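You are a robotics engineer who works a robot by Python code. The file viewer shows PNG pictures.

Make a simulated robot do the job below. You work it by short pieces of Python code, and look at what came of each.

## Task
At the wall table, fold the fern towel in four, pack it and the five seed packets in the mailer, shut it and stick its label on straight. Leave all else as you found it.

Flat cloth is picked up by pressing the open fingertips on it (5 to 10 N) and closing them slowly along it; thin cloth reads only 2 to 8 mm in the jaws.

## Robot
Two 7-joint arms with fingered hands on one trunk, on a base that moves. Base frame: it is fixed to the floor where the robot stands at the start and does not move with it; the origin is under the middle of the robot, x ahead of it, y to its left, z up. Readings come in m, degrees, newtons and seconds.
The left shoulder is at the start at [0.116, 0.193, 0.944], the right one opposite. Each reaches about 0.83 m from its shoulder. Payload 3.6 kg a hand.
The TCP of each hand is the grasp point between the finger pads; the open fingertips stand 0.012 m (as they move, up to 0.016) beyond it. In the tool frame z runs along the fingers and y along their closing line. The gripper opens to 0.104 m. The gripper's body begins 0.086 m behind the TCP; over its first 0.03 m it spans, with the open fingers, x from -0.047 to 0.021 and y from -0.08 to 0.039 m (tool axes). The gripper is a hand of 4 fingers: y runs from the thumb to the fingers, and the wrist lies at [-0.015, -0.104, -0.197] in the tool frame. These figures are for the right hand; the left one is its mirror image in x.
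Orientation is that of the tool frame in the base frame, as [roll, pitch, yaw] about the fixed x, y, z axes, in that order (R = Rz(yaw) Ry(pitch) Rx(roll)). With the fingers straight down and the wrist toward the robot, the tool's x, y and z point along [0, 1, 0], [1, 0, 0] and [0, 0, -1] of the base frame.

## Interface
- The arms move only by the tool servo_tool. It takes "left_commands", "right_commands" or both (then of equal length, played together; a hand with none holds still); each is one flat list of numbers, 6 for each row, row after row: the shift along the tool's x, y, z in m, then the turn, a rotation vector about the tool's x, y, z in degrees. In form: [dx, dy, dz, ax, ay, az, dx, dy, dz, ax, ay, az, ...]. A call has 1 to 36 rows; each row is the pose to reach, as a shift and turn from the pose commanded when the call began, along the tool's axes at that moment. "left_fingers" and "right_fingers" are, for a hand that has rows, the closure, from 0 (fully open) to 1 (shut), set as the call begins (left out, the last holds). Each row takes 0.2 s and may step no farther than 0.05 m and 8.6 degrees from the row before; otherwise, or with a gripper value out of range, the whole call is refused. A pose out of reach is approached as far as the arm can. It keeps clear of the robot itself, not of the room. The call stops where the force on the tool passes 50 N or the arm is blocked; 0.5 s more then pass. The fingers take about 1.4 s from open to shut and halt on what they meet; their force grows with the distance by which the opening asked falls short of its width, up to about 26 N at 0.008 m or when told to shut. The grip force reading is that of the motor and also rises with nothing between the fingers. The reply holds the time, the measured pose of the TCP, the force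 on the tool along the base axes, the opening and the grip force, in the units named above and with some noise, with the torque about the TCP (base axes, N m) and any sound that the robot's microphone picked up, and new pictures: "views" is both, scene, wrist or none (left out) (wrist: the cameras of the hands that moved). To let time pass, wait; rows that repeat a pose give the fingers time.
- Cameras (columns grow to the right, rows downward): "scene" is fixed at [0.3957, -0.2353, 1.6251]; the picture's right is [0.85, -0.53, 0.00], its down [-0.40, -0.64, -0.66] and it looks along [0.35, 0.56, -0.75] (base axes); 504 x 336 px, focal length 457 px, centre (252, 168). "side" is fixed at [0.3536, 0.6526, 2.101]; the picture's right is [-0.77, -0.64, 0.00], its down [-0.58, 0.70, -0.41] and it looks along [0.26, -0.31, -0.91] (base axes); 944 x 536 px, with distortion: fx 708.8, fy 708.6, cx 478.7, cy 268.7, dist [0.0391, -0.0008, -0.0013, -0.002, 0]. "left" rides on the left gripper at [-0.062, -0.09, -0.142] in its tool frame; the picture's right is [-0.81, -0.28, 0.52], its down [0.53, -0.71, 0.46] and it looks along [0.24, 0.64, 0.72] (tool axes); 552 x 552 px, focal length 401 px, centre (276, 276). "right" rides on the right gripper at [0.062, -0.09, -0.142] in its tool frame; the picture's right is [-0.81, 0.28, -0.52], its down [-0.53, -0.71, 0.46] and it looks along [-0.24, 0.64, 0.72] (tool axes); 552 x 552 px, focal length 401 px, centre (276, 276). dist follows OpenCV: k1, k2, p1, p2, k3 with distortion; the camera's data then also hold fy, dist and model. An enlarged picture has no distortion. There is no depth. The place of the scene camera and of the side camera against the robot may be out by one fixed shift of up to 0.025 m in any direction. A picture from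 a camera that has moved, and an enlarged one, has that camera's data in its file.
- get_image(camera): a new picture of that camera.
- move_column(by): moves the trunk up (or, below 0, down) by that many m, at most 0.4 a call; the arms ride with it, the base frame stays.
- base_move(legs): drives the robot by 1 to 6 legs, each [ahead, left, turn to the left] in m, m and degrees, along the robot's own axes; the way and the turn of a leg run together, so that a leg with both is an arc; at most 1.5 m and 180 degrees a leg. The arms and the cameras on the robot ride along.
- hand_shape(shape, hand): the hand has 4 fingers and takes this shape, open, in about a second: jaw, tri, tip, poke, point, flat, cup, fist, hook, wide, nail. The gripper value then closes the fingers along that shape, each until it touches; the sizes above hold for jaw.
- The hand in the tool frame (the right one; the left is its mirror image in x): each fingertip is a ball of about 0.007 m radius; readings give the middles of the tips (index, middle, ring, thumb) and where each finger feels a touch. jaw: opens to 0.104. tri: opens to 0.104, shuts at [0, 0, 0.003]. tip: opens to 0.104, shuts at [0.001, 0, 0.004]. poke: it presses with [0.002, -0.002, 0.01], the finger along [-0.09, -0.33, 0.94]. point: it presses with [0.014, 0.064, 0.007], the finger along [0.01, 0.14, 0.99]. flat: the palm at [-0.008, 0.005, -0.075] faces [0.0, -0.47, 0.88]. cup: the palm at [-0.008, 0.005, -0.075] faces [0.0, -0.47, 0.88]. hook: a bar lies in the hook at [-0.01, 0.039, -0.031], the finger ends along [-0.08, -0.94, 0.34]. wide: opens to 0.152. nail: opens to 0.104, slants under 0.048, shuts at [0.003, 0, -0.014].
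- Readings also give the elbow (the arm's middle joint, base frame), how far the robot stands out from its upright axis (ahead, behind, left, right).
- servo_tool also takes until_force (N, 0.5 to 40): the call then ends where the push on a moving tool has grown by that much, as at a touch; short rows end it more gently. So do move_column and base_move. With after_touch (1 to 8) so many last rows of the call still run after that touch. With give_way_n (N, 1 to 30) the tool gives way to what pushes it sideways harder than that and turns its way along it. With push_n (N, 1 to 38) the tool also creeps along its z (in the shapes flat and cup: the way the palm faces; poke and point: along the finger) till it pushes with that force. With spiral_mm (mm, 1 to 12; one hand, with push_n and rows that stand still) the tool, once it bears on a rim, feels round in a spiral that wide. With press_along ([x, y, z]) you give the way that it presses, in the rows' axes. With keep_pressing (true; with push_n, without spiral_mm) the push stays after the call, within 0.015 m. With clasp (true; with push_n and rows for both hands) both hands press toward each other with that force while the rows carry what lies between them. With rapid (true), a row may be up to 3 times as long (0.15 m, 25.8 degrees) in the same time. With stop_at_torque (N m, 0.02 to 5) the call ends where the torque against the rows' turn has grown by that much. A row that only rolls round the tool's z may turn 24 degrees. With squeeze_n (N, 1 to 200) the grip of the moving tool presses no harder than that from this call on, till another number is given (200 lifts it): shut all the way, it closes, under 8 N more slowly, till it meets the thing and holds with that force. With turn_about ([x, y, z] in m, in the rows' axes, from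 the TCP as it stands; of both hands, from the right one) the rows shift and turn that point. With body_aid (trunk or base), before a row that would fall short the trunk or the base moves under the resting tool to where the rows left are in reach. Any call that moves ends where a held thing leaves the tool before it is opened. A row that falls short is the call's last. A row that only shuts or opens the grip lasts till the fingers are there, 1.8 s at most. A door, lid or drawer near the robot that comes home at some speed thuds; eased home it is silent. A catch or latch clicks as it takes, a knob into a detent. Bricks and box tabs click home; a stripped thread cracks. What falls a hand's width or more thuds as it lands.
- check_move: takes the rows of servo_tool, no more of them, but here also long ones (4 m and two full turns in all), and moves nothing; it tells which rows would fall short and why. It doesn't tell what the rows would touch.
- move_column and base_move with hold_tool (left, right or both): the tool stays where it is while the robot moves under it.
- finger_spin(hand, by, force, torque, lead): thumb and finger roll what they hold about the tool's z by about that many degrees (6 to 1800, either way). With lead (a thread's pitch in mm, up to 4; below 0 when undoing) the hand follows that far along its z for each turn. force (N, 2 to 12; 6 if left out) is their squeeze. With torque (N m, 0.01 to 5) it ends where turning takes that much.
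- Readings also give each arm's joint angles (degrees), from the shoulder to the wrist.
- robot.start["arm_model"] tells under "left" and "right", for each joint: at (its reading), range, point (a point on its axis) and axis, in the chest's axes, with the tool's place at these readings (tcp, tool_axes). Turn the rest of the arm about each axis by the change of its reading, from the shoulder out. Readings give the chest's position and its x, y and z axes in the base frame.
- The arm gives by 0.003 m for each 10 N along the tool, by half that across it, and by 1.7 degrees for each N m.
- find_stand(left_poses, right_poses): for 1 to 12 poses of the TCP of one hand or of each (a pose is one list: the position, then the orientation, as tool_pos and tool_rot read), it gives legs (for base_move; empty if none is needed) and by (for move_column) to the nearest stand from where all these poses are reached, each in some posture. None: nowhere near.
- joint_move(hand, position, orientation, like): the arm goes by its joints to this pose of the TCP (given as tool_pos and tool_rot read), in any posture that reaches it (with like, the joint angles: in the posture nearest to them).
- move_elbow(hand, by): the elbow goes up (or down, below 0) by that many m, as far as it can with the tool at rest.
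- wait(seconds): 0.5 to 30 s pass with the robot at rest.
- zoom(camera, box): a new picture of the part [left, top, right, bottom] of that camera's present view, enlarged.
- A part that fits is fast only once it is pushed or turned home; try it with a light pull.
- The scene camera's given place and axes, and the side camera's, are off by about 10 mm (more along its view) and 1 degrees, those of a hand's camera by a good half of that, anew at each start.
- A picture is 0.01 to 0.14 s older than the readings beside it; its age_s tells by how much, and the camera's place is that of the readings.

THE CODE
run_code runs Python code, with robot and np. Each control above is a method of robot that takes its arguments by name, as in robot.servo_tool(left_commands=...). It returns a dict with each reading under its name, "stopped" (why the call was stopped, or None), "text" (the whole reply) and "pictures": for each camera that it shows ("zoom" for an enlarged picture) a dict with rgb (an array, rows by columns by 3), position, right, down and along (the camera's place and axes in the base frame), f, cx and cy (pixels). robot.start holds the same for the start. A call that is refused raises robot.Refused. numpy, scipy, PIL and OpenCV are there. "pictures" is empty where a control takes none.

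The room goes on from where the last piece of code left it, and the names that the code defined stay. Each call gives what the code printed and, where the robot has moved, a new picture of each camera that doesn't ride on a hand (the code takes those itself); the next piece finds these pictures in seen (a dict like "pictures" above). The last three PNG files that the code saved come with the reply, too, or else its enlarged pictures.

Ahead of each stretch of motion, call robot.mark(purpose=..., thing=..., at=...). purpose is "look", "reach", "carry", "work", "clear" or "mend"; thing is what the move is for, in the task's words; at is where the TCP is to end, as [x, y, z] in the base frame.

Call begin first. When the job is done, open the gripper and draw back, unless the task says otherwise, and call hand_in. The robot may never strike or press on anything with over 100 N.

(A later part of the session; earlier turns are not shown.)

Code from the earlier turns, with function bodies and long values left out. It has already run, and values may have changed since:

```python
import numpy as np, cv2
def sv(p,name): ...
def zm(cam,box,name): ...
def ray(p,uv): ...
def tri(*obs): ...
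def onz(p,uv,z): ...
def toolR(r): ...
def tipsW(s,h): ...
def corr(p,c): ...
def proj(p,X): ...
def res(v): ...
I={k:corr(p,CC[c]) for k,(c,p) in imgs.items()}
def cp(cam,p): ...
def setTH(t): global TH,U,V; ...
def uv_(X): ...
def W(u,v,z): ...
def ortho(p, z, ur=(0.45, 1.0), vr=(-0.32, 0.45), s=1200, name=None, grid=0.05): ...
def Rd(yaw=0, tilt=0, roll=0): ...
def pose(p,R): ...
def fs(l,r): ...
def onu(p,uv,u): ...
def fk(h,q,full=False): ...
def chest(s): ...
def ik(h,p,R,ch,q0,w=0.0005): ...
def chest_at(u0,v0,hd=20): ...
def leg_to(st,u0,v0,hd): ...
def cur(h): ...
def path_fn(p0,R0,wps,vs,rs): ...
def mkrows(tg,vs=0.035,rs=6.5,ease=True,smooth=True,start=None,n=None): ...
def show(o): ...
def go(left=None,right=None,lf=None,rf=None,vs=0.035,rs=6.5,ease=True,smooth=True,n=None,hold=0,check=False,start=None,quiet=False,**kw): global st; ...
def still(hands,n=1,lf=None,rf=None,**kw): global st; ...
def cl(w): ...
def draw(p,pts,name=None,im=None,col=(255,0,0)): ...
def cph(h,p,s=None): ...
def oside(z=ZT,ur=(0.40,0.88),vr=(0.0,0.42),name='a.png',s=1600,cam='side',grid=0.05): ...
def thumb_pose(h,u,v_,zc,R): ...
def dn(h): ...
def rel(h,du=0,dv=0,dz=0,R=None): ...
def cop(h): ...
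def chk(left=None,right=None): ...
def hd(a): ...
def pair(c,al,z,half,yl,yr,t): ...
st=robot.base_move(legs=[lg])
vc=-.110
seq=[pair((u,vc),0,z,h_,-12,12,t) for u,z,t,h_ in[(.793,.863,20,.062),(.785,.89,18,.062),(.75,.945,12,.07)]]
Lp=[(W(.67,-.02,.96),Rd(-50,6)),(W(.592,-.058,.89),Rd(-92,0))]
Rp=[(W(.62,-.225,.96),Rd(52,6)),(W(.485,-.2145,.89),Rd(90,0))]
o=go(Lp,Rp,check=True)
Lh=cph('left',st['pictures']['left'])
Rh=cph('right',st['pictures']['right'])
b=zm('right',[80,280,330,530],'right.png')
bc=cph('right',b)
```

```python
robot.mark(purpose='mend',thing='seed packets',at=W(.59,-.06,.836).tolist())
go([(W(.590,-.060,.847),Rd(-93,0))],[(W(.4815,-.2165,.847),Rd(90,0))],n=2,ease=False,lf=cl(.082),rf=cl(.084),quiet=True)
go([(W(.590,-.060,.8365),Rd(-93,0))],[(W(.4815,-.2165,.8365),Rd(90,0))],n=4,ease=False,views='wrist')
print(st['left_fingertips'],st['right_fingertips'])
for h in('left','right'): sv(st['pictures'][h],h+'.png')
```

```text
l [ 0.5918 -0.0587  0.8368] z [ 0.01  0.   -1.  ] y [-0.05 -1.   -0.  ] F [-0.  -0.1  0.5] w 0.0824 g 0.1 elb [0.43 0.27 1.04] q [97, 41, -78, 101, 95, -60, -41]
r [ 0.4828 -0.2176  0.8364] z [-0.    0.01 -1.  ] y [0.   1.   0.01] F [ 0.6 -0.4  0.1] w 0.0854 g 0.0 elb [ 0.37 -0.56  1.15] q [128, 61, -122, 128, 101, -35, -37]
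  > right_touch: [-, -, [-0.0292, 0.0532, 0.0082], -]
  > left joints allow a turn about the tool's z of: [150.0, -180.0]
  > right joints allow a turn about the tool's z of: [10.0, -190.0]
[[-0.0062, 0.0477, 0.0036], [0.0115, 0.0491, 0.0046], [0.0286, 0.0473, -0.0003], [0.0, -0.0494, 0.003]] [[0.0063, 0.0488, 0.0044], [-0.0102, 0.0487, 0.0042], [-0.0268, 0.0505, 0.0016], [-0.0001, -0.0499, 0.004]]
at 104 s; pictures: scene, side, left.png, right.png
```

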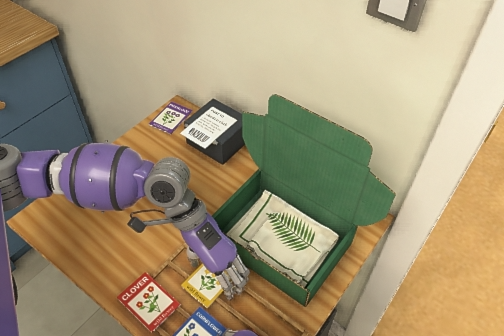

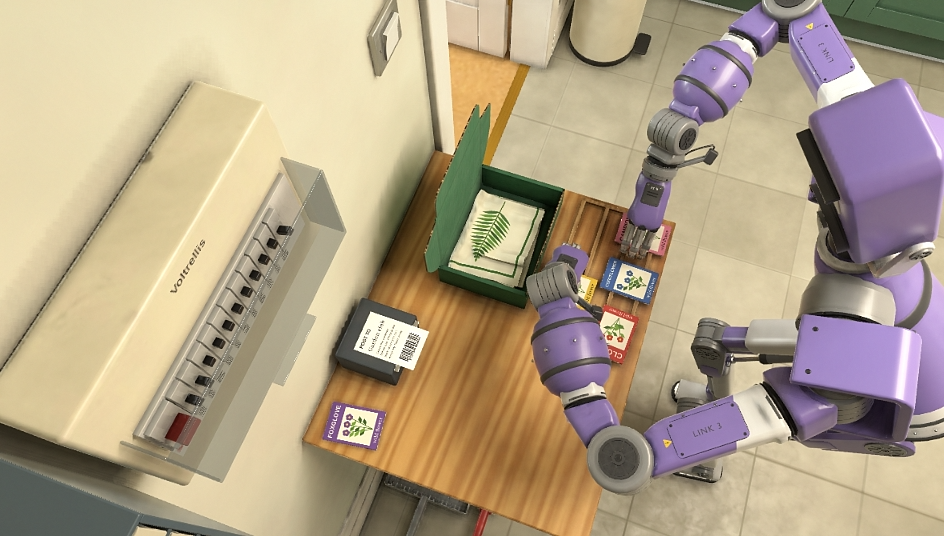

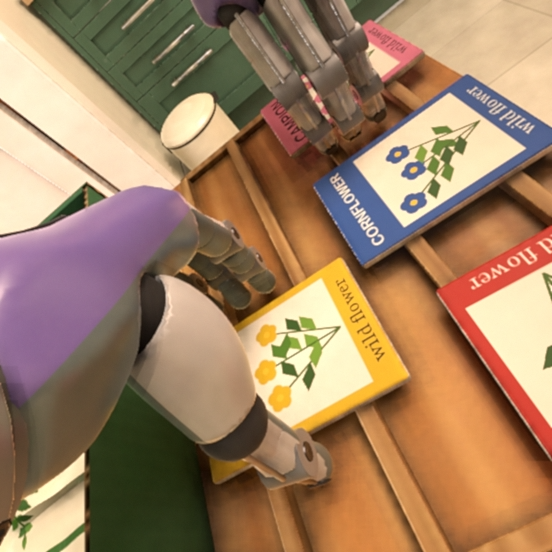

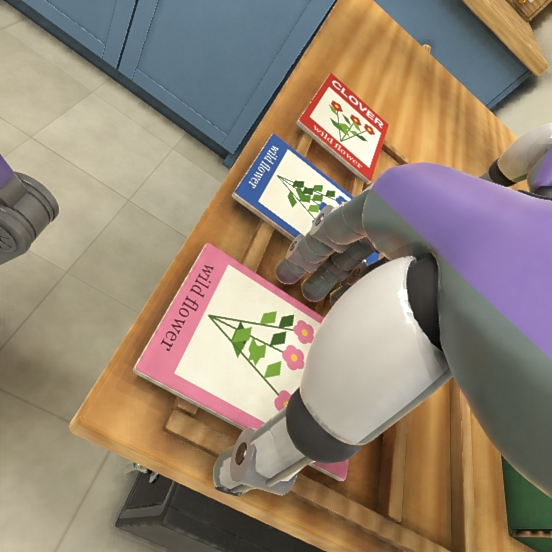

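```python
robot.mark(purpose='reach',thing='seed packets',at=W(.59,-.06,.836).tolist())
go([(W(.590,-.060,.8362),Rd(-93,0))],[(W(.4815,-.217,.8373),Rd(90,-1.5))],n=1,ease=False,hold=3,lf=1,rf=1,squeeze_n=7,views='wrist')
print(st['left_fingertips'],st['right_fingertips'])
for h in('left','right'): sv(st['pictures'][h],h+'.png')
```

```text
l [ 0.5902 -0.0609  0.8367] z [-0.   -0.01 -1.  ] y [-0.06 -1.    0.01] F [-0.1 -0.1  0.4] w 0.0659 g 6.8 elb [0.43 0.27 1.05] q [97, 41, -78, 101, 96, -60, -42]
r [ 0.4807 -0.2163  0.8392] z [ 0.   -0.03 -1.  ] y [ 0.    1.   -0.03] F [0.2 1.  2.4] w 0.0702 g 7.3 elb [ 0.37 -0.55  1.15] q [130, 60, -122, 129, 97, -36, -33]
  > left_touch: [[-0.0058, 0.035, 0.0038], [0.0106, 0.0355, 0.0037], [0.0283, 0.0339, 0.0032], [0.0006, -0.0354, 0.0031]]
  > right_touch: [[0.0061, 0.0307, 0.0046], -, [-0.0315, 0.0363, 0.0073], [0.0002, -0.0391, 0.0043]]
  > left joints allow a turn about the tool's z of: [150.0, -180.0]
  > right joints allow a turn about the tool's z of: [40.0, -190.0]
[[-0.0056, 0.0408, 0.0032], [0.0111, 0.0404, 0.0039], [0.0278, 0.0382, 0.0002], [-0.0012, -0.041, 0.0031]] [[0.0063, 0.0376, 0.0037], [-0.0105, 0.0373, 0.0041], [-0.028, 0.0355, -0.0005], [-0.0001, -0.0467, 0.0023]]
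at 105 s; pictures: scene, side, left.png, right.png
```

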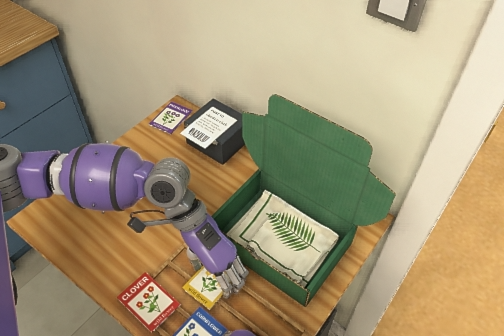

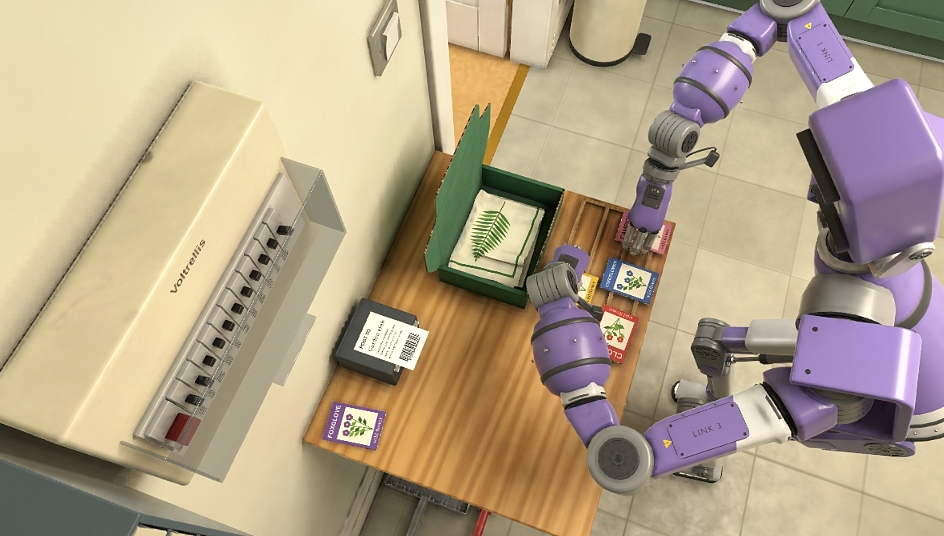

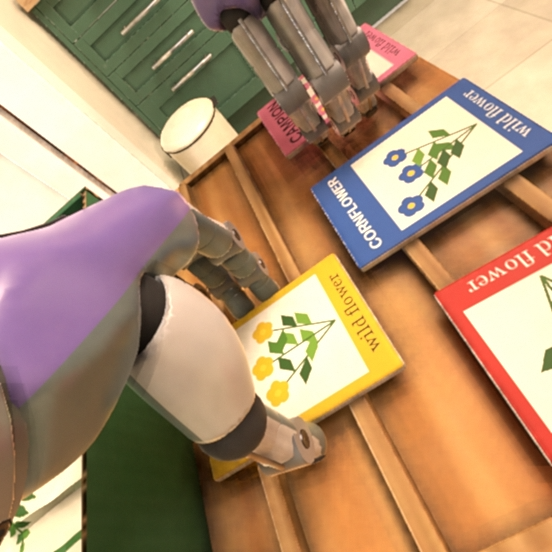

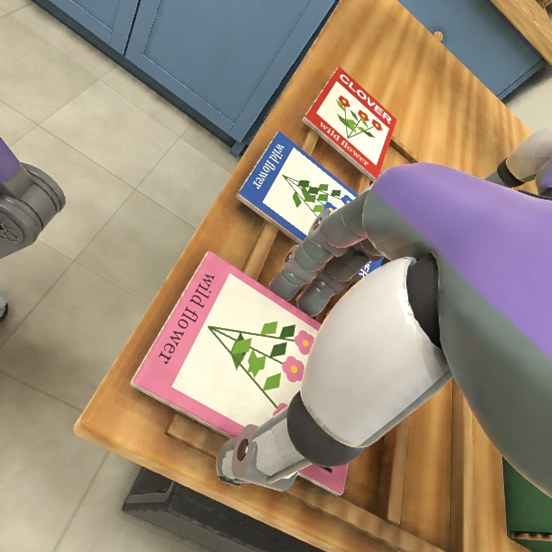

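```python
robot.mark(purpose='carry',thing='seed packets',at=W(.75,-.072,.85).tolist())
go([(W(.59,-.061,.86),Rd(-93,0)),(W(.60,-.062,.915),Rd(-93,0))],[(W(.481,-.2165,.855),Rd(90,-1.5)),(W(.485,-.225,.89),Rd(90,0))],vs=0.02,squeeze_n=9,views='wrist')
for h in('left','right'): sv(st['pictures'][h],h+'.png')
```

```text
STOPPED stopped in row 4 (right hand): the held thing left the tool; the commanded pose is now the measured one
l [ 0.5916 -0.0628  0.8673] z [-0.01  0.   -1.  ] y [-0.05 -1.   -0.  ] F [ 0.3 -1.1  0.6] w 0.064 g 9.3 elb [0.44 0.27 1.05] q [99, 41, -75, 102, 97, -64, -39]
r [ 0.4827 -0.2173  0.8581] z [-0.   -0.02 -1.  ] y [ 0.01  1.   -0.02] F [-0.1  0.7  0.5] w 0.0329 g 0.1 elb [ 0.37 -0.56  1.15] q [131, 62, -120, 129, 101, -39, -34]
  > left_touch: [[-0.0059, 0.0355, 0.0043], [0.0107, 0.0352, 0.0038], [0.0273, 0.0339, 0.0044], [-0.0001, -0.0351, 0.0027]]
  > left joints allow a turn about the tool's z of: [150.0, -180.0]
  > right joints allow a turn about the tool's z of: [40.0, -190.0]
  > stopped in row 4 (right hand): the held thing left the tool; the commanded pose is now the measured one
at 107 s; pictures: scene, side, left.png, right.png
```

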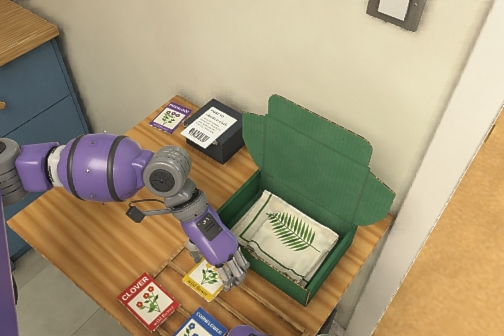

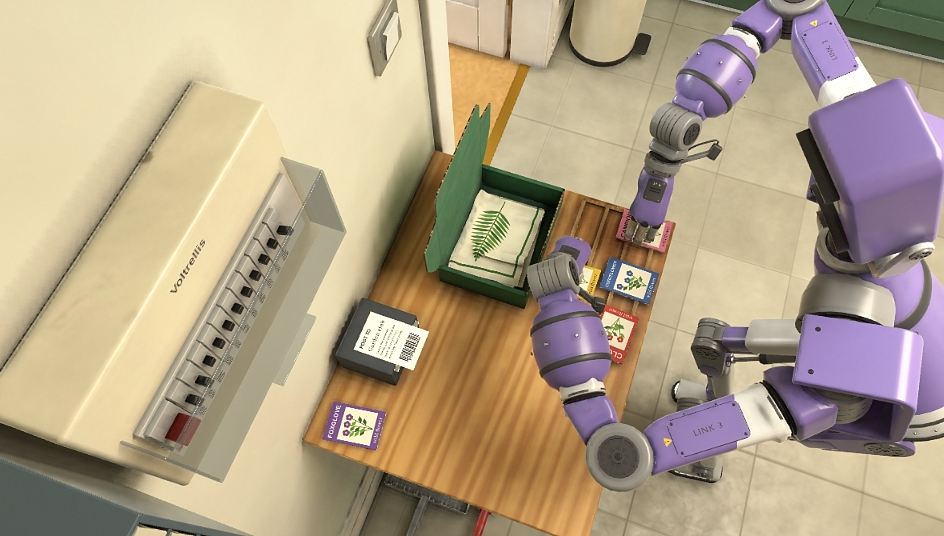

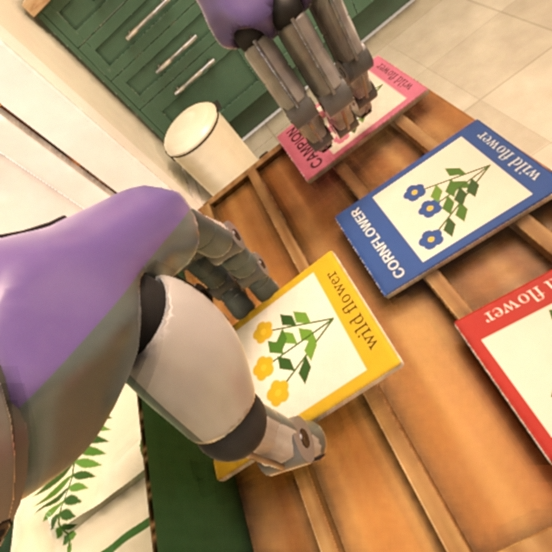

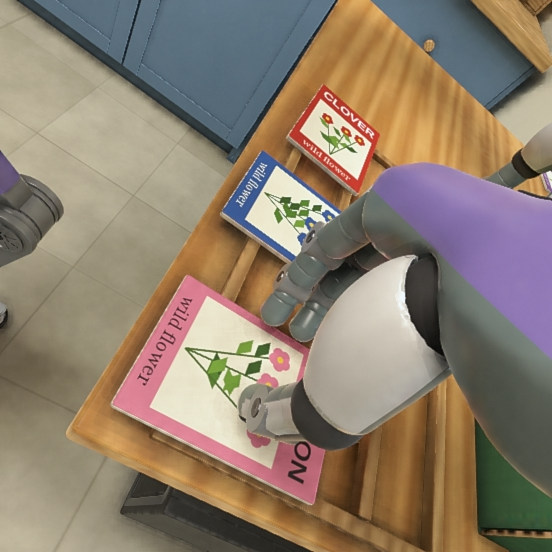

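```python
Rh=cph('right',st['pictures']['right'])
P=np.array([uv_(onz(Rh,q,.8345)) for q in[(112,403),(187,275),(313,503)]]);print(P)
b=zm('right',[90,340,340,552],'right.png');bc=cph('right',b)
print('bar',[uv_(onz(Rh,q,.828)) for q in[(152,437),(355,550)]], 'table edge',[uv_(onz(Rh,q,.821)) for q in[(67,434),(270,549)]])
```

```text
[[ 0.4323 -0.2586  0.8345]
 [ 0.4325 -0.1909  0.8345]
 [ 0.5295 -0.2589  0.8345]]
bar [array([ 0.4532, -0.2617,  0.828 ]), array([ 0.5609, -0.2674,  0.828 ])] table edge [array([ 0.4245, -0.2721,  0.821 ]), array([ 0.5219, -0.2795,  0.821 ])]
at 107 s; pictures: right.png
```

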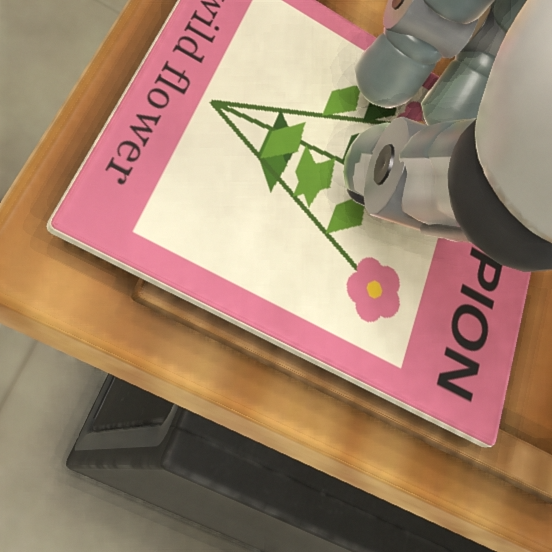

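```python
robot.mark(purpose='carry',thing='seed packets',at=W(.752,-.073,.848).tolist())
Lp=[(W(.605,-.063,.912),Rd(-93,0)),(W(.70,-.07,.925),Rd(-91,0)),(W(.75,-.073,.895),Rd(-90,0)),(W(.752,-.073,.848),Rd(-90,0))]
Rp=[(W(.482,-.224,.858),Rd(90,0)),(W(.4815,-.230,.856),Rd(90,.8)),(W(.4815,-.230,.848),Rd(90,.8)),(W(.4815,-.230,.8358),Rd(90,.8))]
go(Lp,Rp,vs=0.03,rf=cl(.088),views='wrist')
for h in('left','right'): sv(st['pictures'][h],h+'.png')
```

```text
l [ 0.75   -0.0721  0.8474] z [ 0.    0.01 -1.  ] y [-0.01 -1.   -0.01] F [ 0.5  0.2 -0.2] w 0.0653 g 9.7 elb [0.5  0.14 1.06] q [104, 14, -71, 44, 102, -73, -68]
r [ 0.4805 -0.2299  0.8359] z [ 0.    0.02 -1.  ] y [-0.01  1.    0.02] F [ 0.3 -0.6  1.9] w 0.088 g 0.1 elb [ 0.36 -0.57  1.14] q [126, 65, -120, 128, 102, -37, -42]
  > left_touch: [[-0.0055, 0.035, 0.0046], [0.0102, 0.0333, 0.004], [0.0275, 0.0337, 0.0047], [0.0001, -0.0354, 0.0029]]
  > right_touch: [-, -, [-0.0328, 0.0543, 0.0067], -]
  > left joints allow a turn about the tool's z of: [10.0, -170.0]
  > right joints allow a turn about the tool's z of: [40.0, -190.0]
at 110 s; pictures: scene, side, left.png, right.png
```

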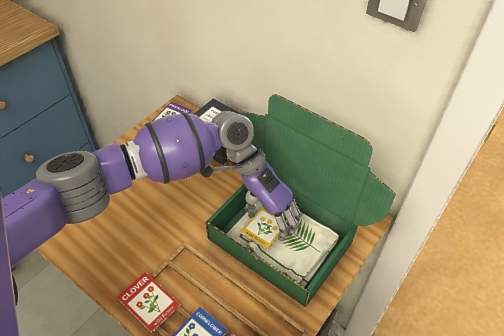

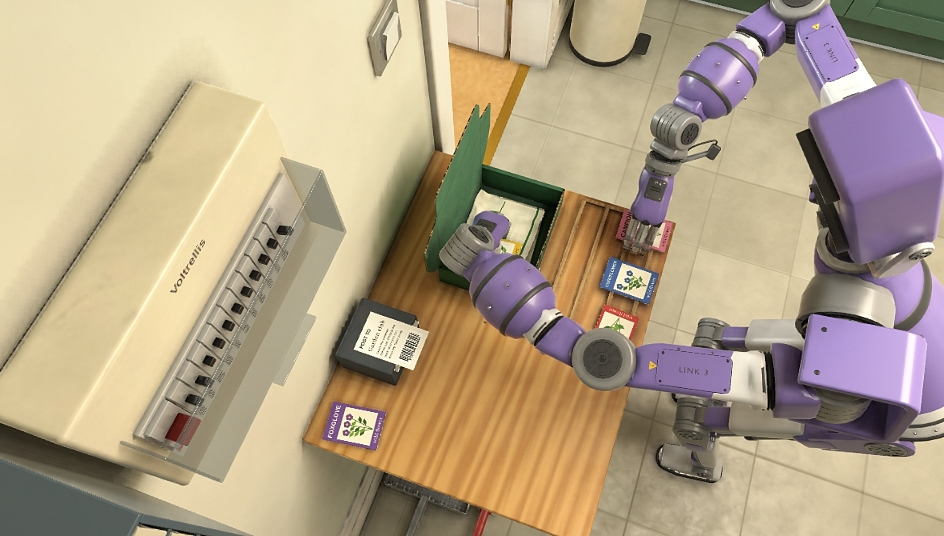

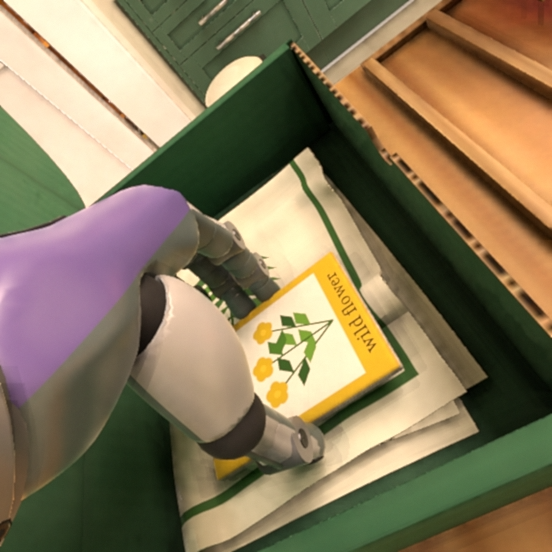

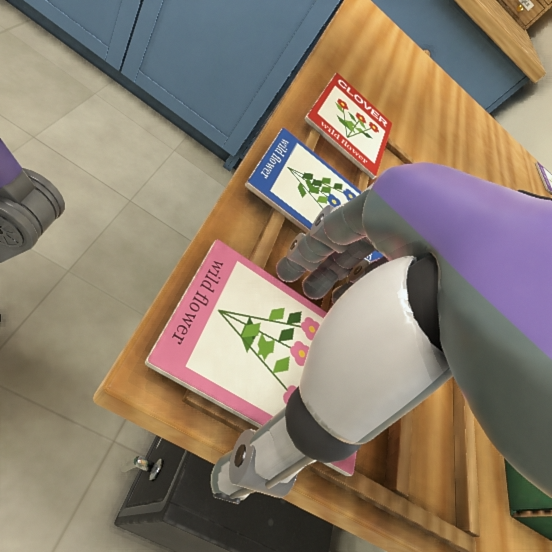

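```python
robot.mark(purpose='reach',thing='seed packets',at=W(.4815,-.23,.836).tolist())
go([rel('left',0,0,-.002)],[rel('right')],n=1,ease=False,hold=3,lf=cl(.079),rf=1,squeeze_n=7.5,views='wrist')
for h in('left','right'): sv(st['pictures'][h],h+'.png')
```

```text
l [ 0.7503 -0.0727  0.8445] z [ 0.    0.01 -1.  ] y [-0.01 -1.   -0.01] F [ 0.7  0.1 -0.5] w 0.0781 g 0.0 elb [0.5  0.14 1.06] q [104, 14, -71, 44, 102, -73, -68]
r [ 0.4809 -0.2293  0.8353] z [ 0.01  0.02 -1.  ] y [-0.01  1.    0.02] F [1.8 0.1 2.1] w 0.0689 g 7.7 elb [ 0.36 -0.57  1.14] q [126, 65, -120, 128, 102, -37, -42]
  > right_touch: [[0.0066, 0.0337, 0.0036], [-0.0109, 0.0323, 0.0042], [-0.0311, 0.0414, 0.0078], [0.0003, -0.0381, 0.0033]]
  > left joints allow a turn about the tool's z of: [10.0, -170.0]
  > right joints allow a turn about the tool's z of: [40.0, -190.0]
at 111 s; pictures: scene, side, left.png, right.png
```

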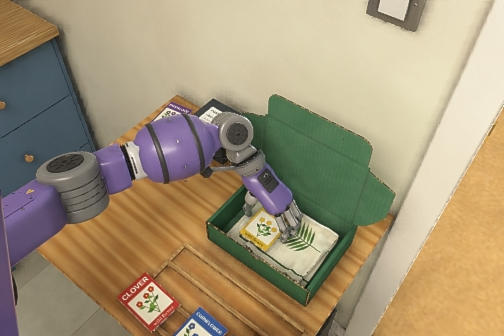

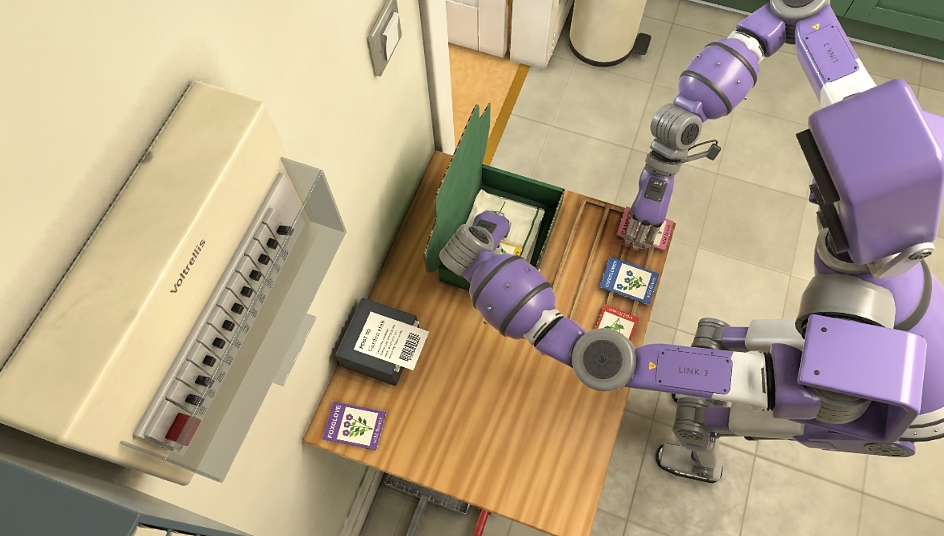

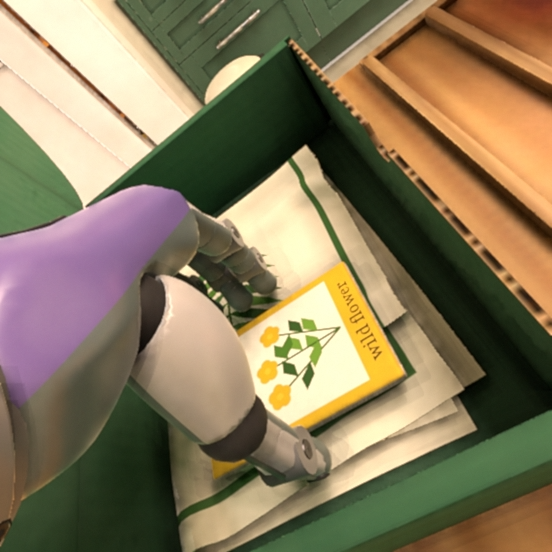

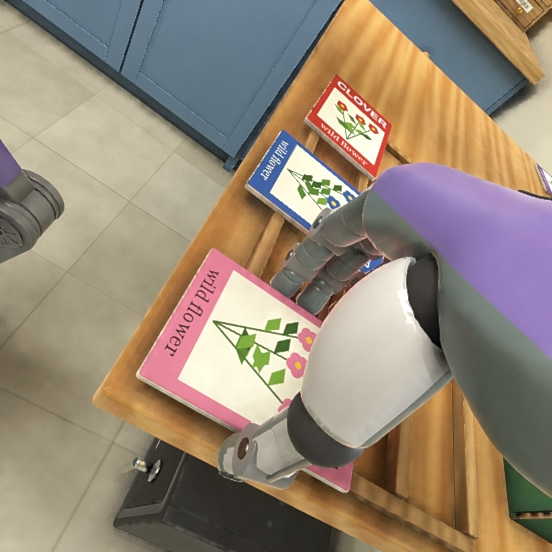

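```python
Lp=[(W(.748,-.068,.905),Rd(-90)),(W(.66,0,.935),Rd(-55)),(W(.56,.015,.90),Rd(-22)),(W(.50,.008,.868),Rd(-6)),(W(.4825,.005,.853),Rd(-4))]
Rp=[(W(.481,-.229,.868),Rd(90,.8)),(W(.53,-.215,.915),Rd(90)),(W(.68,-.165,.925),Rd(90)),(W(.748,-.15,.895),Rd(90)),(W(.752,-.149,.848),Rd(90))]
o=go(Lp,Rp,vs=0.03,check=True)
if 'every row' in o['text']:
    robot.mark(purpose='carry',thing='seed packets',at=W(.752,-.149,.848).tolist())
    go(Lp,Rp,vs=0.03,lf=cl(.084),views='wrist')
    for h in('left','right'): sv(st['pictures'][h],h+'.png')
```

```text
18 rows: left hand would fall short: row 15, 16, 17, 18 (row 15: joint 4 at its end (1 is at the shoulder); short by 0.012 m and 2.0 degrees; the last pose is in reach with the trunk moved by 0.05 m; with body_aid the robot looks for a place from which the rows are in reach)
left fingertips at the last pose, as now bent (base frame): [[0.499, 0.176, 0.849], [0.494, 0.192, 0.849], [0.49, 0.209, 0.853], [0.408, 0.156, 0.85]]
right fingertips at the last pose, as now bent (base frame): [[0.739, 0.15, 0.842], [0.755, 0.156, 0.842], [0.771, 0.163, 0.846], [0.773, 0.074, 0.843]]
at 111 s; pictures: scene, side
```

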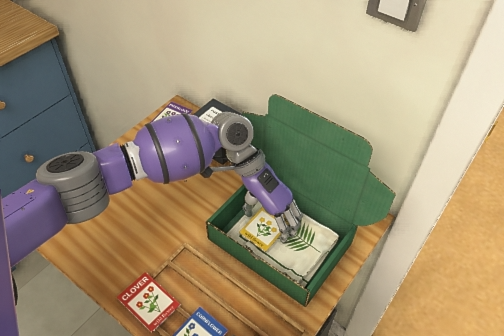

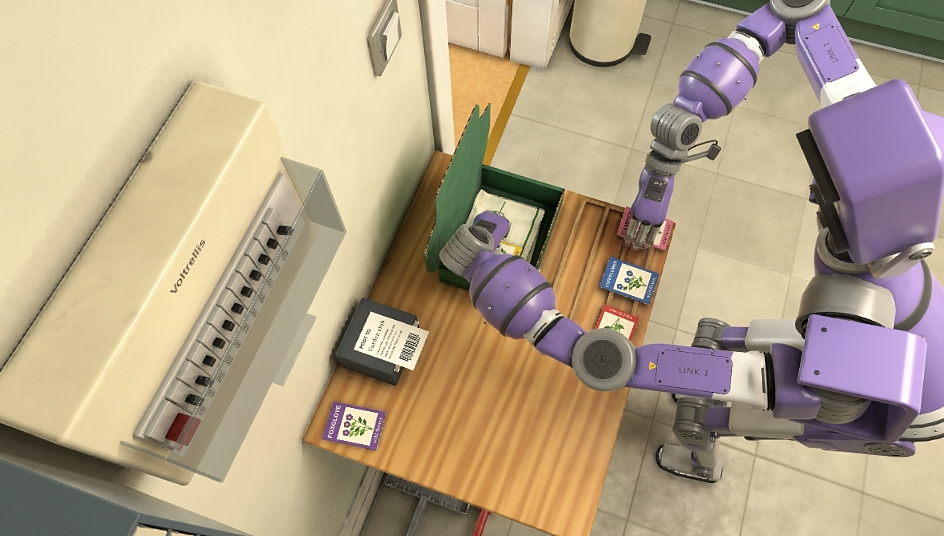

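```python
Lp=[(W(.748,-.066,.905),Rd(-90)),(W(.67,-.02,.93),Rd(-90)),(W(.54,-.03,.915),Rd(-91)),(W(.487,-.09,.89),Rd(-92)),(W(.4815,-.110,.856),Rd(-92.3))]
Rp=[(W(.481,-.229,.868),Rd(90,.8)),(W(.53,-.235,.915),Rd(90)),(W(.68,-.185,.925),Rd(90)),(W(.748,-.15,.895),Rd(90)),(W(.752,-.149,.848),Rd(90))]
o=go(Lp,Rp,vs=0.03,check=True)
if 'every row' in o['text']:
    robot.mark(purpose='carry',thing='seed packets',at=W(.752,-.149,.848).tolist())
    go(Lp,Rp,vs=0.03,lf=cl(.082),views='wrist')
    for h in('left','right'): sv(st['pictures'][h],h+'.png')
```

```text
16 rows: every row is in reach
left fingertips at the last pose, as now bent (base frame): [[0.5, 0.016, 0.853], [0.515, 0.021, 0.853], [0.533, 0.025, 0.857], [0.477, 0.106, 0.854]]
right fingertips at the last pose, as now bent (base frame): [[0.739, 0.15, 0.842], [0.755, 0.156, 0.842], [0.771, 0.163, 0.846], [0.773, 0.074, 0.843]]
l [ 0.4829 -0.1096  0.8579] z [ 0. -0. -1.] y [-0.04 -1.    0.  ] F [-0.1 -0.6  0.2] w 0.0811 g 0.1 elb [0.43 0.27 1.04] q [96, 41, -80, 125, 79, -58, -13]
r [ 0.7512 -0.1516  0.8463] z [-0.01 -0.   -1.  ] y [-0.  1. -0.] F [ 1.  -0.2 -0.3] w 0.0659 g 7.5 elb [ 0.5  -0.36  1.1 ] q [114, 17, -100, 44, 131, -64, -75]
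  > right_touch: [[0.0056, 0.0323, 0.0041], [-0.0107, 0.0333, 0.0041], -, [0.0005, -0.0371, 0.0027]]
  > left joints allow a turn about the tool's z of: [190.0, -90.0]
  > right joints allow a turn about the tool's z of: [40.0, -10.0]
at 115 s; pictures: scene, side, left.png, right.png
```

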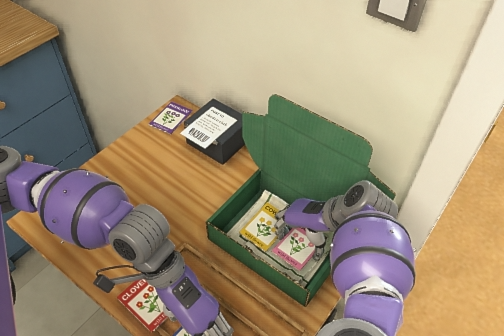

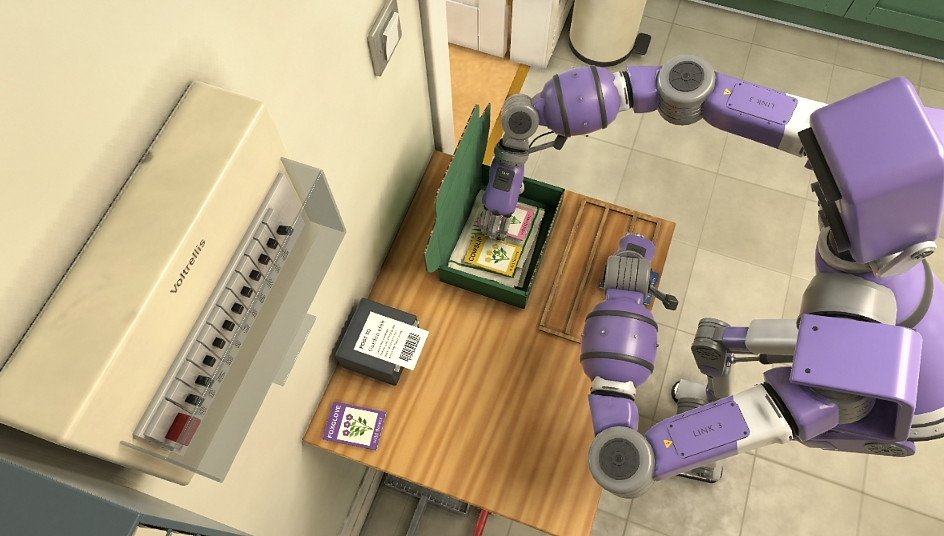

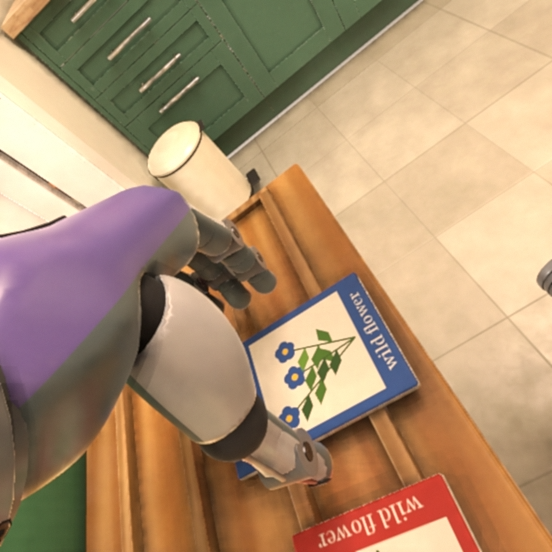

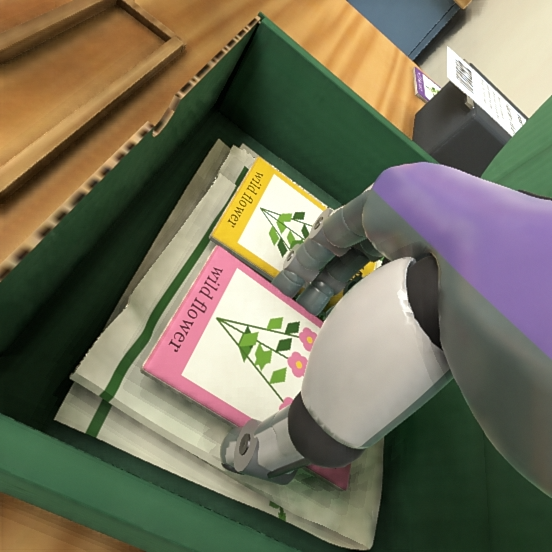

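```python
Lh=cph('left',st['pictures']['left']);print([uv_(onz(Lh,q,.8345)) for q in[(355,273),(418,382),(442,474),(294,537)]])
robot.mark(purpose='reach',thing='seed packets',at=W(.4815,-.11,.836).tolist())
go([(W(.4815,-.110,.8358),Rd(-92.3))],[rel('right',0,0,-.001)],n=3,ease=False,rf=cl(.078),quiet=True)
go([(W(.4815,-.110,.8358),Rd(-92.3))],[(W(.748,-.155,.905),Rd(90))],n=4,ease=False,lf=1,squeeze_n=7.5)
ok=0.06<st['left_grip_width']<0.072
if ok:
    robot.mark(purpose='carry',thing='seed packets',at=W(.752,-.073,.853).tolist())
    Lp=[(W(.4815,-.108,.865),Rd(-92.3)),(W(.53,-.07,.915),Rd(-92)),(W(.68,-.065,.925),Rd(-91)),(W(.748,-.073,.90),Rd(-90)),(W(.752,-.073,.853),Rd(-90))]
    Rp=[(W(.735,-.19,.935),Rd(88)),(W(.69,-.25,.945),Rd(75)),(W(.60,-.275,.94),Rd(55)),(W(.56,-.26,.935),Rd(40)),(W(.54,-.23,.93),Rd(30))]
    o=go(Lp,Rp,vs=0.03,check=True)
    if 'every row' in o['text']:
        go(Lp,Rp,vs=0.03,rf=cl(.086),views='wrist')
        for h in('left','right'): sv(st['pictures'][h],h+'.png')
```

```text
[array([ 0.4316, -0.1412,  0.8345]), array([ 0.4341, -0.0752,  0.8345]), array([ 0.4448, -0.0412,  0.8345]), array([ 0.5123, -0.0456,  0.8345])]
l [ 0.4814 -0.112   0.8361] z [ 0.   -0.01 -1.  ] y [-0.04 -1.    0.01] F [0.4 0.1 7.1] w 0.0652 g 8.0 elb [0.43 0.28 1.03] q [94, 41, -81, 124, 77, -57, -14]
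r [ 0.7485 -0.1522  0.9052] z [ 0. -0. -1.] y [ 0.  1. -0.] F [ 1.4  0.4 -0.7] w 0.0797 g 0.0 elb [ 0.5  -0.38  1.14] q [122, 21, -102, 52, 133, -65, -70]
  > left_touch: [[-0.0067, 0.0352, 0.0044], [0.0106, 0.0352, 0.004], [0.0302, 0.0387, 0.0073], [-0.0007, -0.0352, 0.0027]]
  > left joints allow a turn about the tool's z of: [190.0, -90.0]
  > right joints allow a turn about the tool's z of: [50.0, -20.0]
15 rows: every row is in reach
left fingertips at the last pose, as now bent (base frame): [[0.738, 0.151, 0.846], [0.754, 0.157, 0.846], [0.769, 0.162, 0.85], [0.716, 0.229, 0.847]]
right fingertips at the last pose, as now bent (base frame): [[0.611, 0.006, 0.925], [0.624, -0.005, 0.925], [0.637, -0.016, 0.928], [0.556, -0.069, 0.926]]
l [ 0.7512 -0.0708  0.8482] z [-0.01  0.01 -1.  ] y [ 0.   -1.   -0.01] F [-0.3 -0.2 -0.2] w 0.0651 g 7.2 elb [0.5  0.14 1.06] q [104, 14, -70, 44, 102, -74, -68]
r [ 0.5372 -0.2317  0.9273] z [ 0.01 -0.   -1.  ] y [0.87 0.5  0.01] F [ 0.4 -0.  -0.4] w 0.0871 g 0.0 elb [ 0.36 -0.56  1.19] q [143, 62, -119, 141, 57, -54, 60]
  > left_touch: [[-0.0064, 0.035, 0.0042], [0.0115, 0.0354, 0.004], [0.0269, 0.0359, 0.0028], [0.0, -0.0344, 0.0029]]
  > left joints allow a turn about the tool's z of: [10.0, -170.0]
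  > right joints allow a turn about the tool's z of: [110.0, -220.0]
at 121 s; pictures: scene, side, left.png, right.png
```

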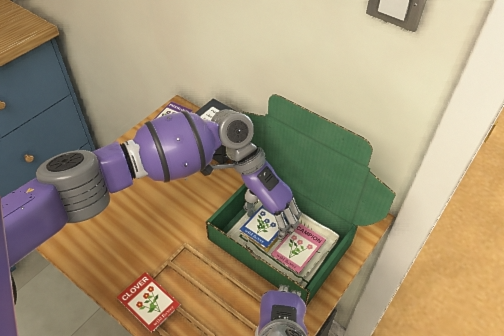

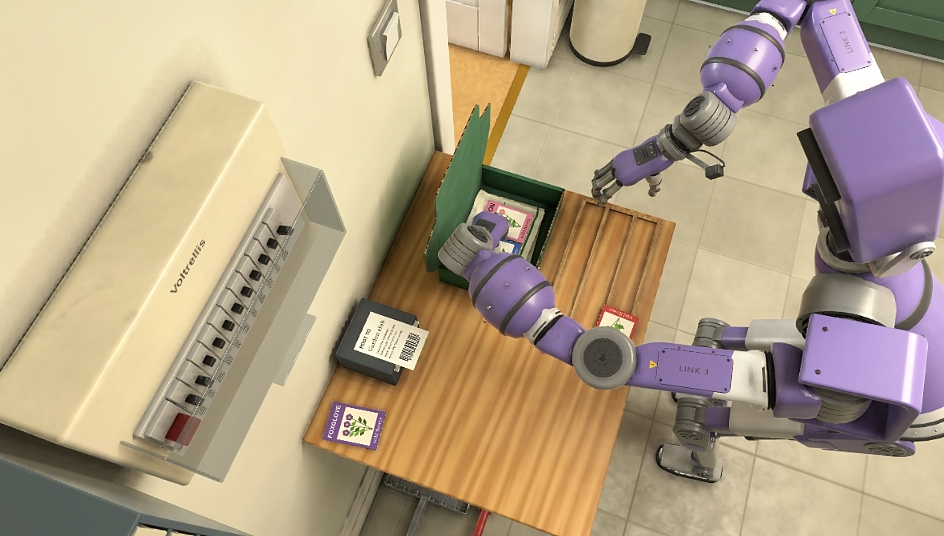

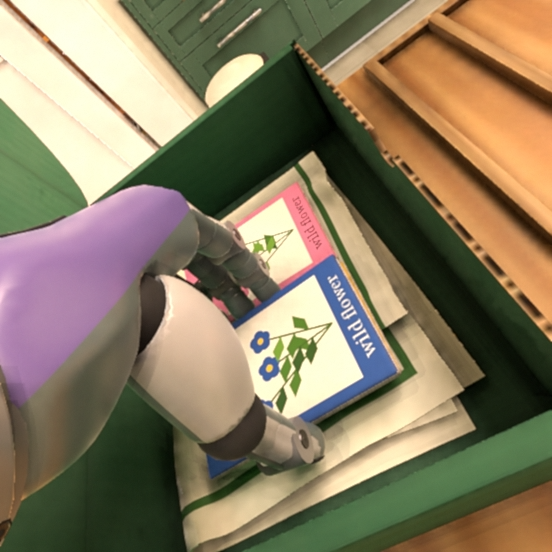

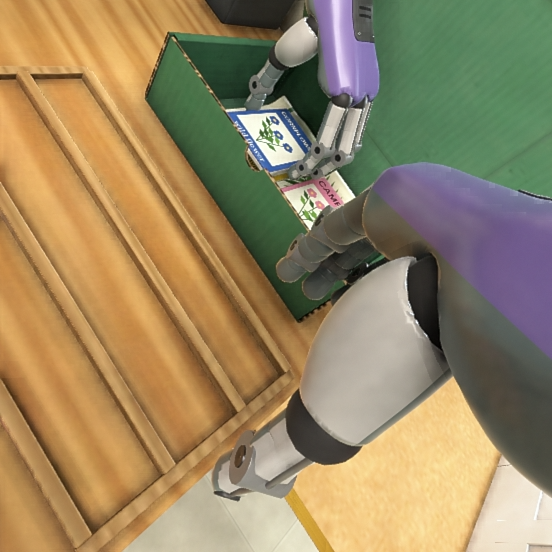

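```python
robot.mark(purpose='clear',thing='seed packets',at=W(.748,-.068,.91).tolist())
still(['left'],n=1,lf=cl(.079))
Lp=[(W(.748,-.066,.908),Rd(-90)),(W(.71,.04,.945),Rd(-88)),(W(.68,.19,.955),Rd(-85)),(W(.68,.23,.955),Rd(-84))]
Rp=[(W(.535,-.21,.925),Rd(27)),(W(.52,-.14,.91),Rd(17)),(W(.49,-.025,.88),Rd(0)),(W(.4823,.004,.856),Rd(-4))]
o=go(Lp,Rp,vs=0.035,check=True)
if 'every row' in o['text']:
    robot.mark(purpose='reach',thing='seed packets',at=W(.4823,.004,.836).tolist())
    go(Lp,Rp,vs=0.035,views='wrist')
    for h in('left','right'): sv(st['pictures'][h],h+'.png')
```

```text
l [ 0.7501 -0.0707  0.8501] z [-0.01  0.01 -1.  ] y [ 0.   -1.   -0.01] F [-0.1  0.8 -0.1] w 0.0786 g 0.1 elb [0.5  0.14 1.06] q [104, 14, -70, 44, 102, -74, -68]
r [ 0.5372 -0.2316  0.9274] z [ 0. -0. -1.] y [0.87 0.5  0.  ] F [0.2 0.3 0.2] w 0.0871 g 0.1 elb [ 0.36 -0.56  1.19] q [143, 62, -119, 141, 58, -54, 60]
  > left joints allow a turn about the tool's z of: [10.0, -170.0]
12 rows: every row is in reach
left fingertips at the last pose, as now bent (base frame): [[0.576, 0.405, 0.95], [0.591, 0.413, 0.95], [0.606, 0.419, 0.953], [0.54, 0.493, 0.951]]
right fingertips at the last pose, as now bent (base frame): [[0.499, 0.189, 0.854], [0.504, 0.173, 0.854], [0.509, 0.156, 0.857], [0.404, 0.155, 0.855]]
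l [0.6823 0.2301 0.9544] z [ 0.01  0.   -1.  ] y [ 0.1  -0.99  0.  ] F [ 0.1 -0.6 -0.5] w 0.0788 g 0.1 elb [0.4  0.33 1.11] q [108, 54, -63, 62, 112, -92, -76]
r [0.4841 0.004  0.8573] z [-0.  0. -1.] y [ 1.   -0.07 -0.  ] F [ 0.  -0.5 -0.2] w 0.0871 g 0.1 elb [ 0.51 -0.25  1.13] q [120, -3, -106, 120, 53, -99, 129]
  > left joints allow a turn about the tool's z of: [40.0, -250.0]
  > right joints allow a turn about the tool's z of: [60.0, -90.0]
at 125 s; pictures: scene, side, left.png, right.png
```

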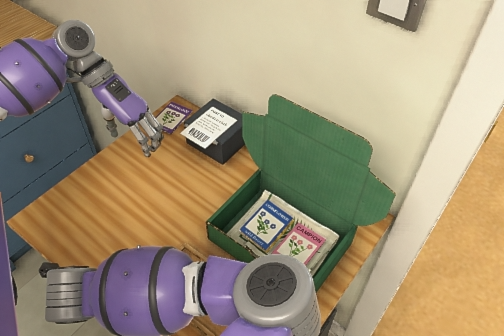

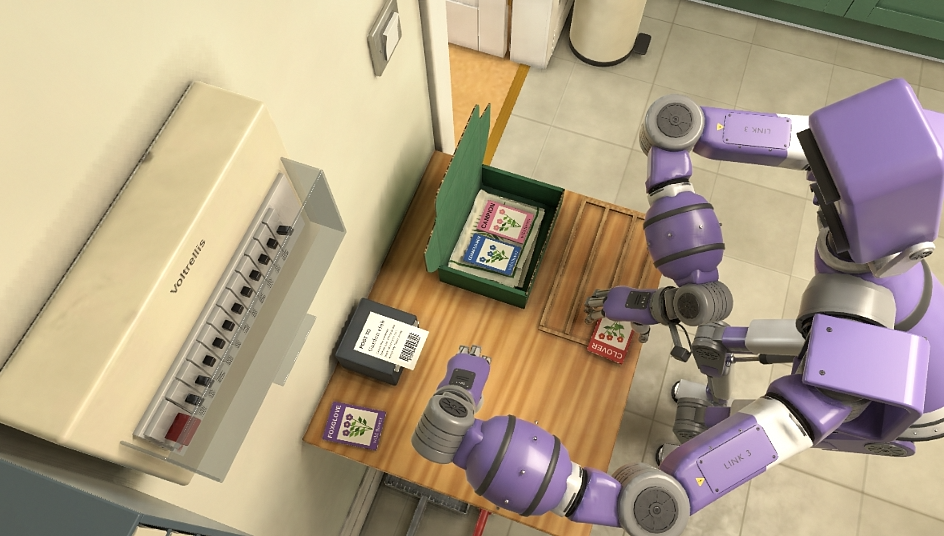

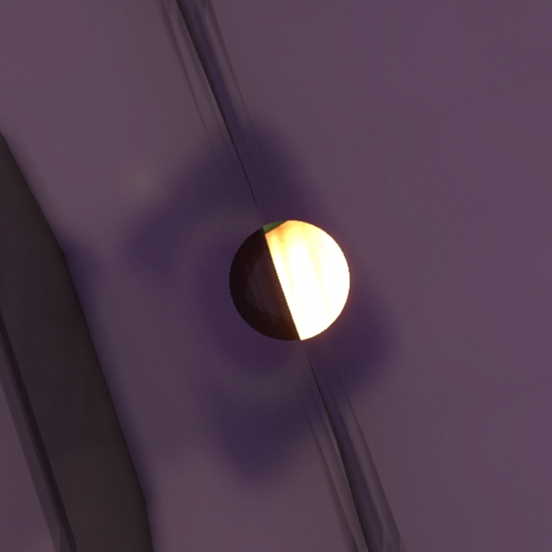

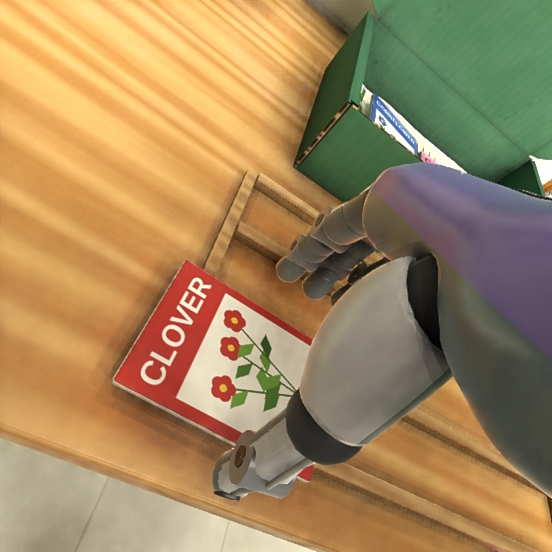

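```python
Rh=cph('right',st['pictures']['right']);print([uv_(onz(Rh,q,.8345)) for q in[(113,379),(188,260),(310,479)]])
go(None,[(W(.4823,.005,.8352),Rd(-4))],n=3,ease=False,quiet=True)
still(['right'],n=1,rf=1,squeeze_n=7.5)
if 0.06<st['right_grip_width']<0.072:
    robot.mark(purpose='carry',thing='seed packets',at=W(.752,-.151,.853).tolist())
    Rp=[(W(.484,.003,.865),Rd(-2)),(W(.54,-.04,.915),Rd(25)),(W(.68,-.125,.928),Rd(70)),(W(.746,-.15,.90),Rd(88)),(W(.751,-.151,.852),Rd(90))]
    o=go(None,Rp,vs=0.03,check=True)
    if 'every row' in o['text']:
        go(None,Rp,vs=0.03,views='wrist');sv(st['pictures']['right'],'right.png')
```

```text
[array([0.4546, 0.0589, 0.8345]), array([0.5225, 0.0531, 0.8345]), array([ 0.4486, -0.038 ,  0.8345])]
l [0.6822 0.2296 0.9549] z [ 0.01  0.   -1.  ] y [ 0.1  -0.99  0.  ] F [-0.1  0.9  0.2] w 0.0788 g 0.0 elb [0.4  0.33 1.11] q [108, 54, -63, 61, 112, -92, -76]
r [0.4824 0.0043 0.8358] z [-0.  0. -1.] y [ 1.   -0.07 -0.  ] F [-0.5 -0.8  0.9] w 0.0682 g 7.4 elb [ 0.51 -0.26  1.09] q [113, -2, -106, 118, 47, -102, 126]
  > right_touch: [-, [-0.0104, 0.0333, 0.0046], [-0.0286, 0.0324, 0.0026], [0.0, -0.0368, 0.0035]]
  > right joints allow a turn about the tool's z of: [60.0, -90.0]
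18 rows: every row is in reach
right fingertips at the last pose, as now bent (base frame): [[0.737, 0.151, 0.847], [0.753, 0.156, 0.847], [0.77, 0.16, 0.85], [0.77, 0.074, 0.848]]
l [0.6821 0.2294 0.9552] z [ 0.01  0.   -1.  ] y [ 0.1  -0.99  0.  ] F [-0.   0.2  0.1] w 0.0788 g 0.1 elb [0.4  0.32 1.1 ] q [108, 54, -63, 61, 112, -92, -76]
r [ 0.7506 -0.1499  0.851 ] z [-0.  0. -1.] y [0.01 1.   0.  ] F [ 0.6 -0.1  0.9] w 0.0657 g 7.7 elb [ 0.5  -0.37  1.08] q [110, 18, -85, 46, 116, -68, -70]
  > right_touch: [[0.006, 0.0342, 0.0045], [-0.0109, 0.0323, 0.0044], [-0.0275, 0.0334, 0.002], [-0.0003, -0.0362, 0.0026]]
  > right joints allow a turn about the tool's z of: [180.0, -10.0]
at 131 s; pictures: scene, side, right.png
```

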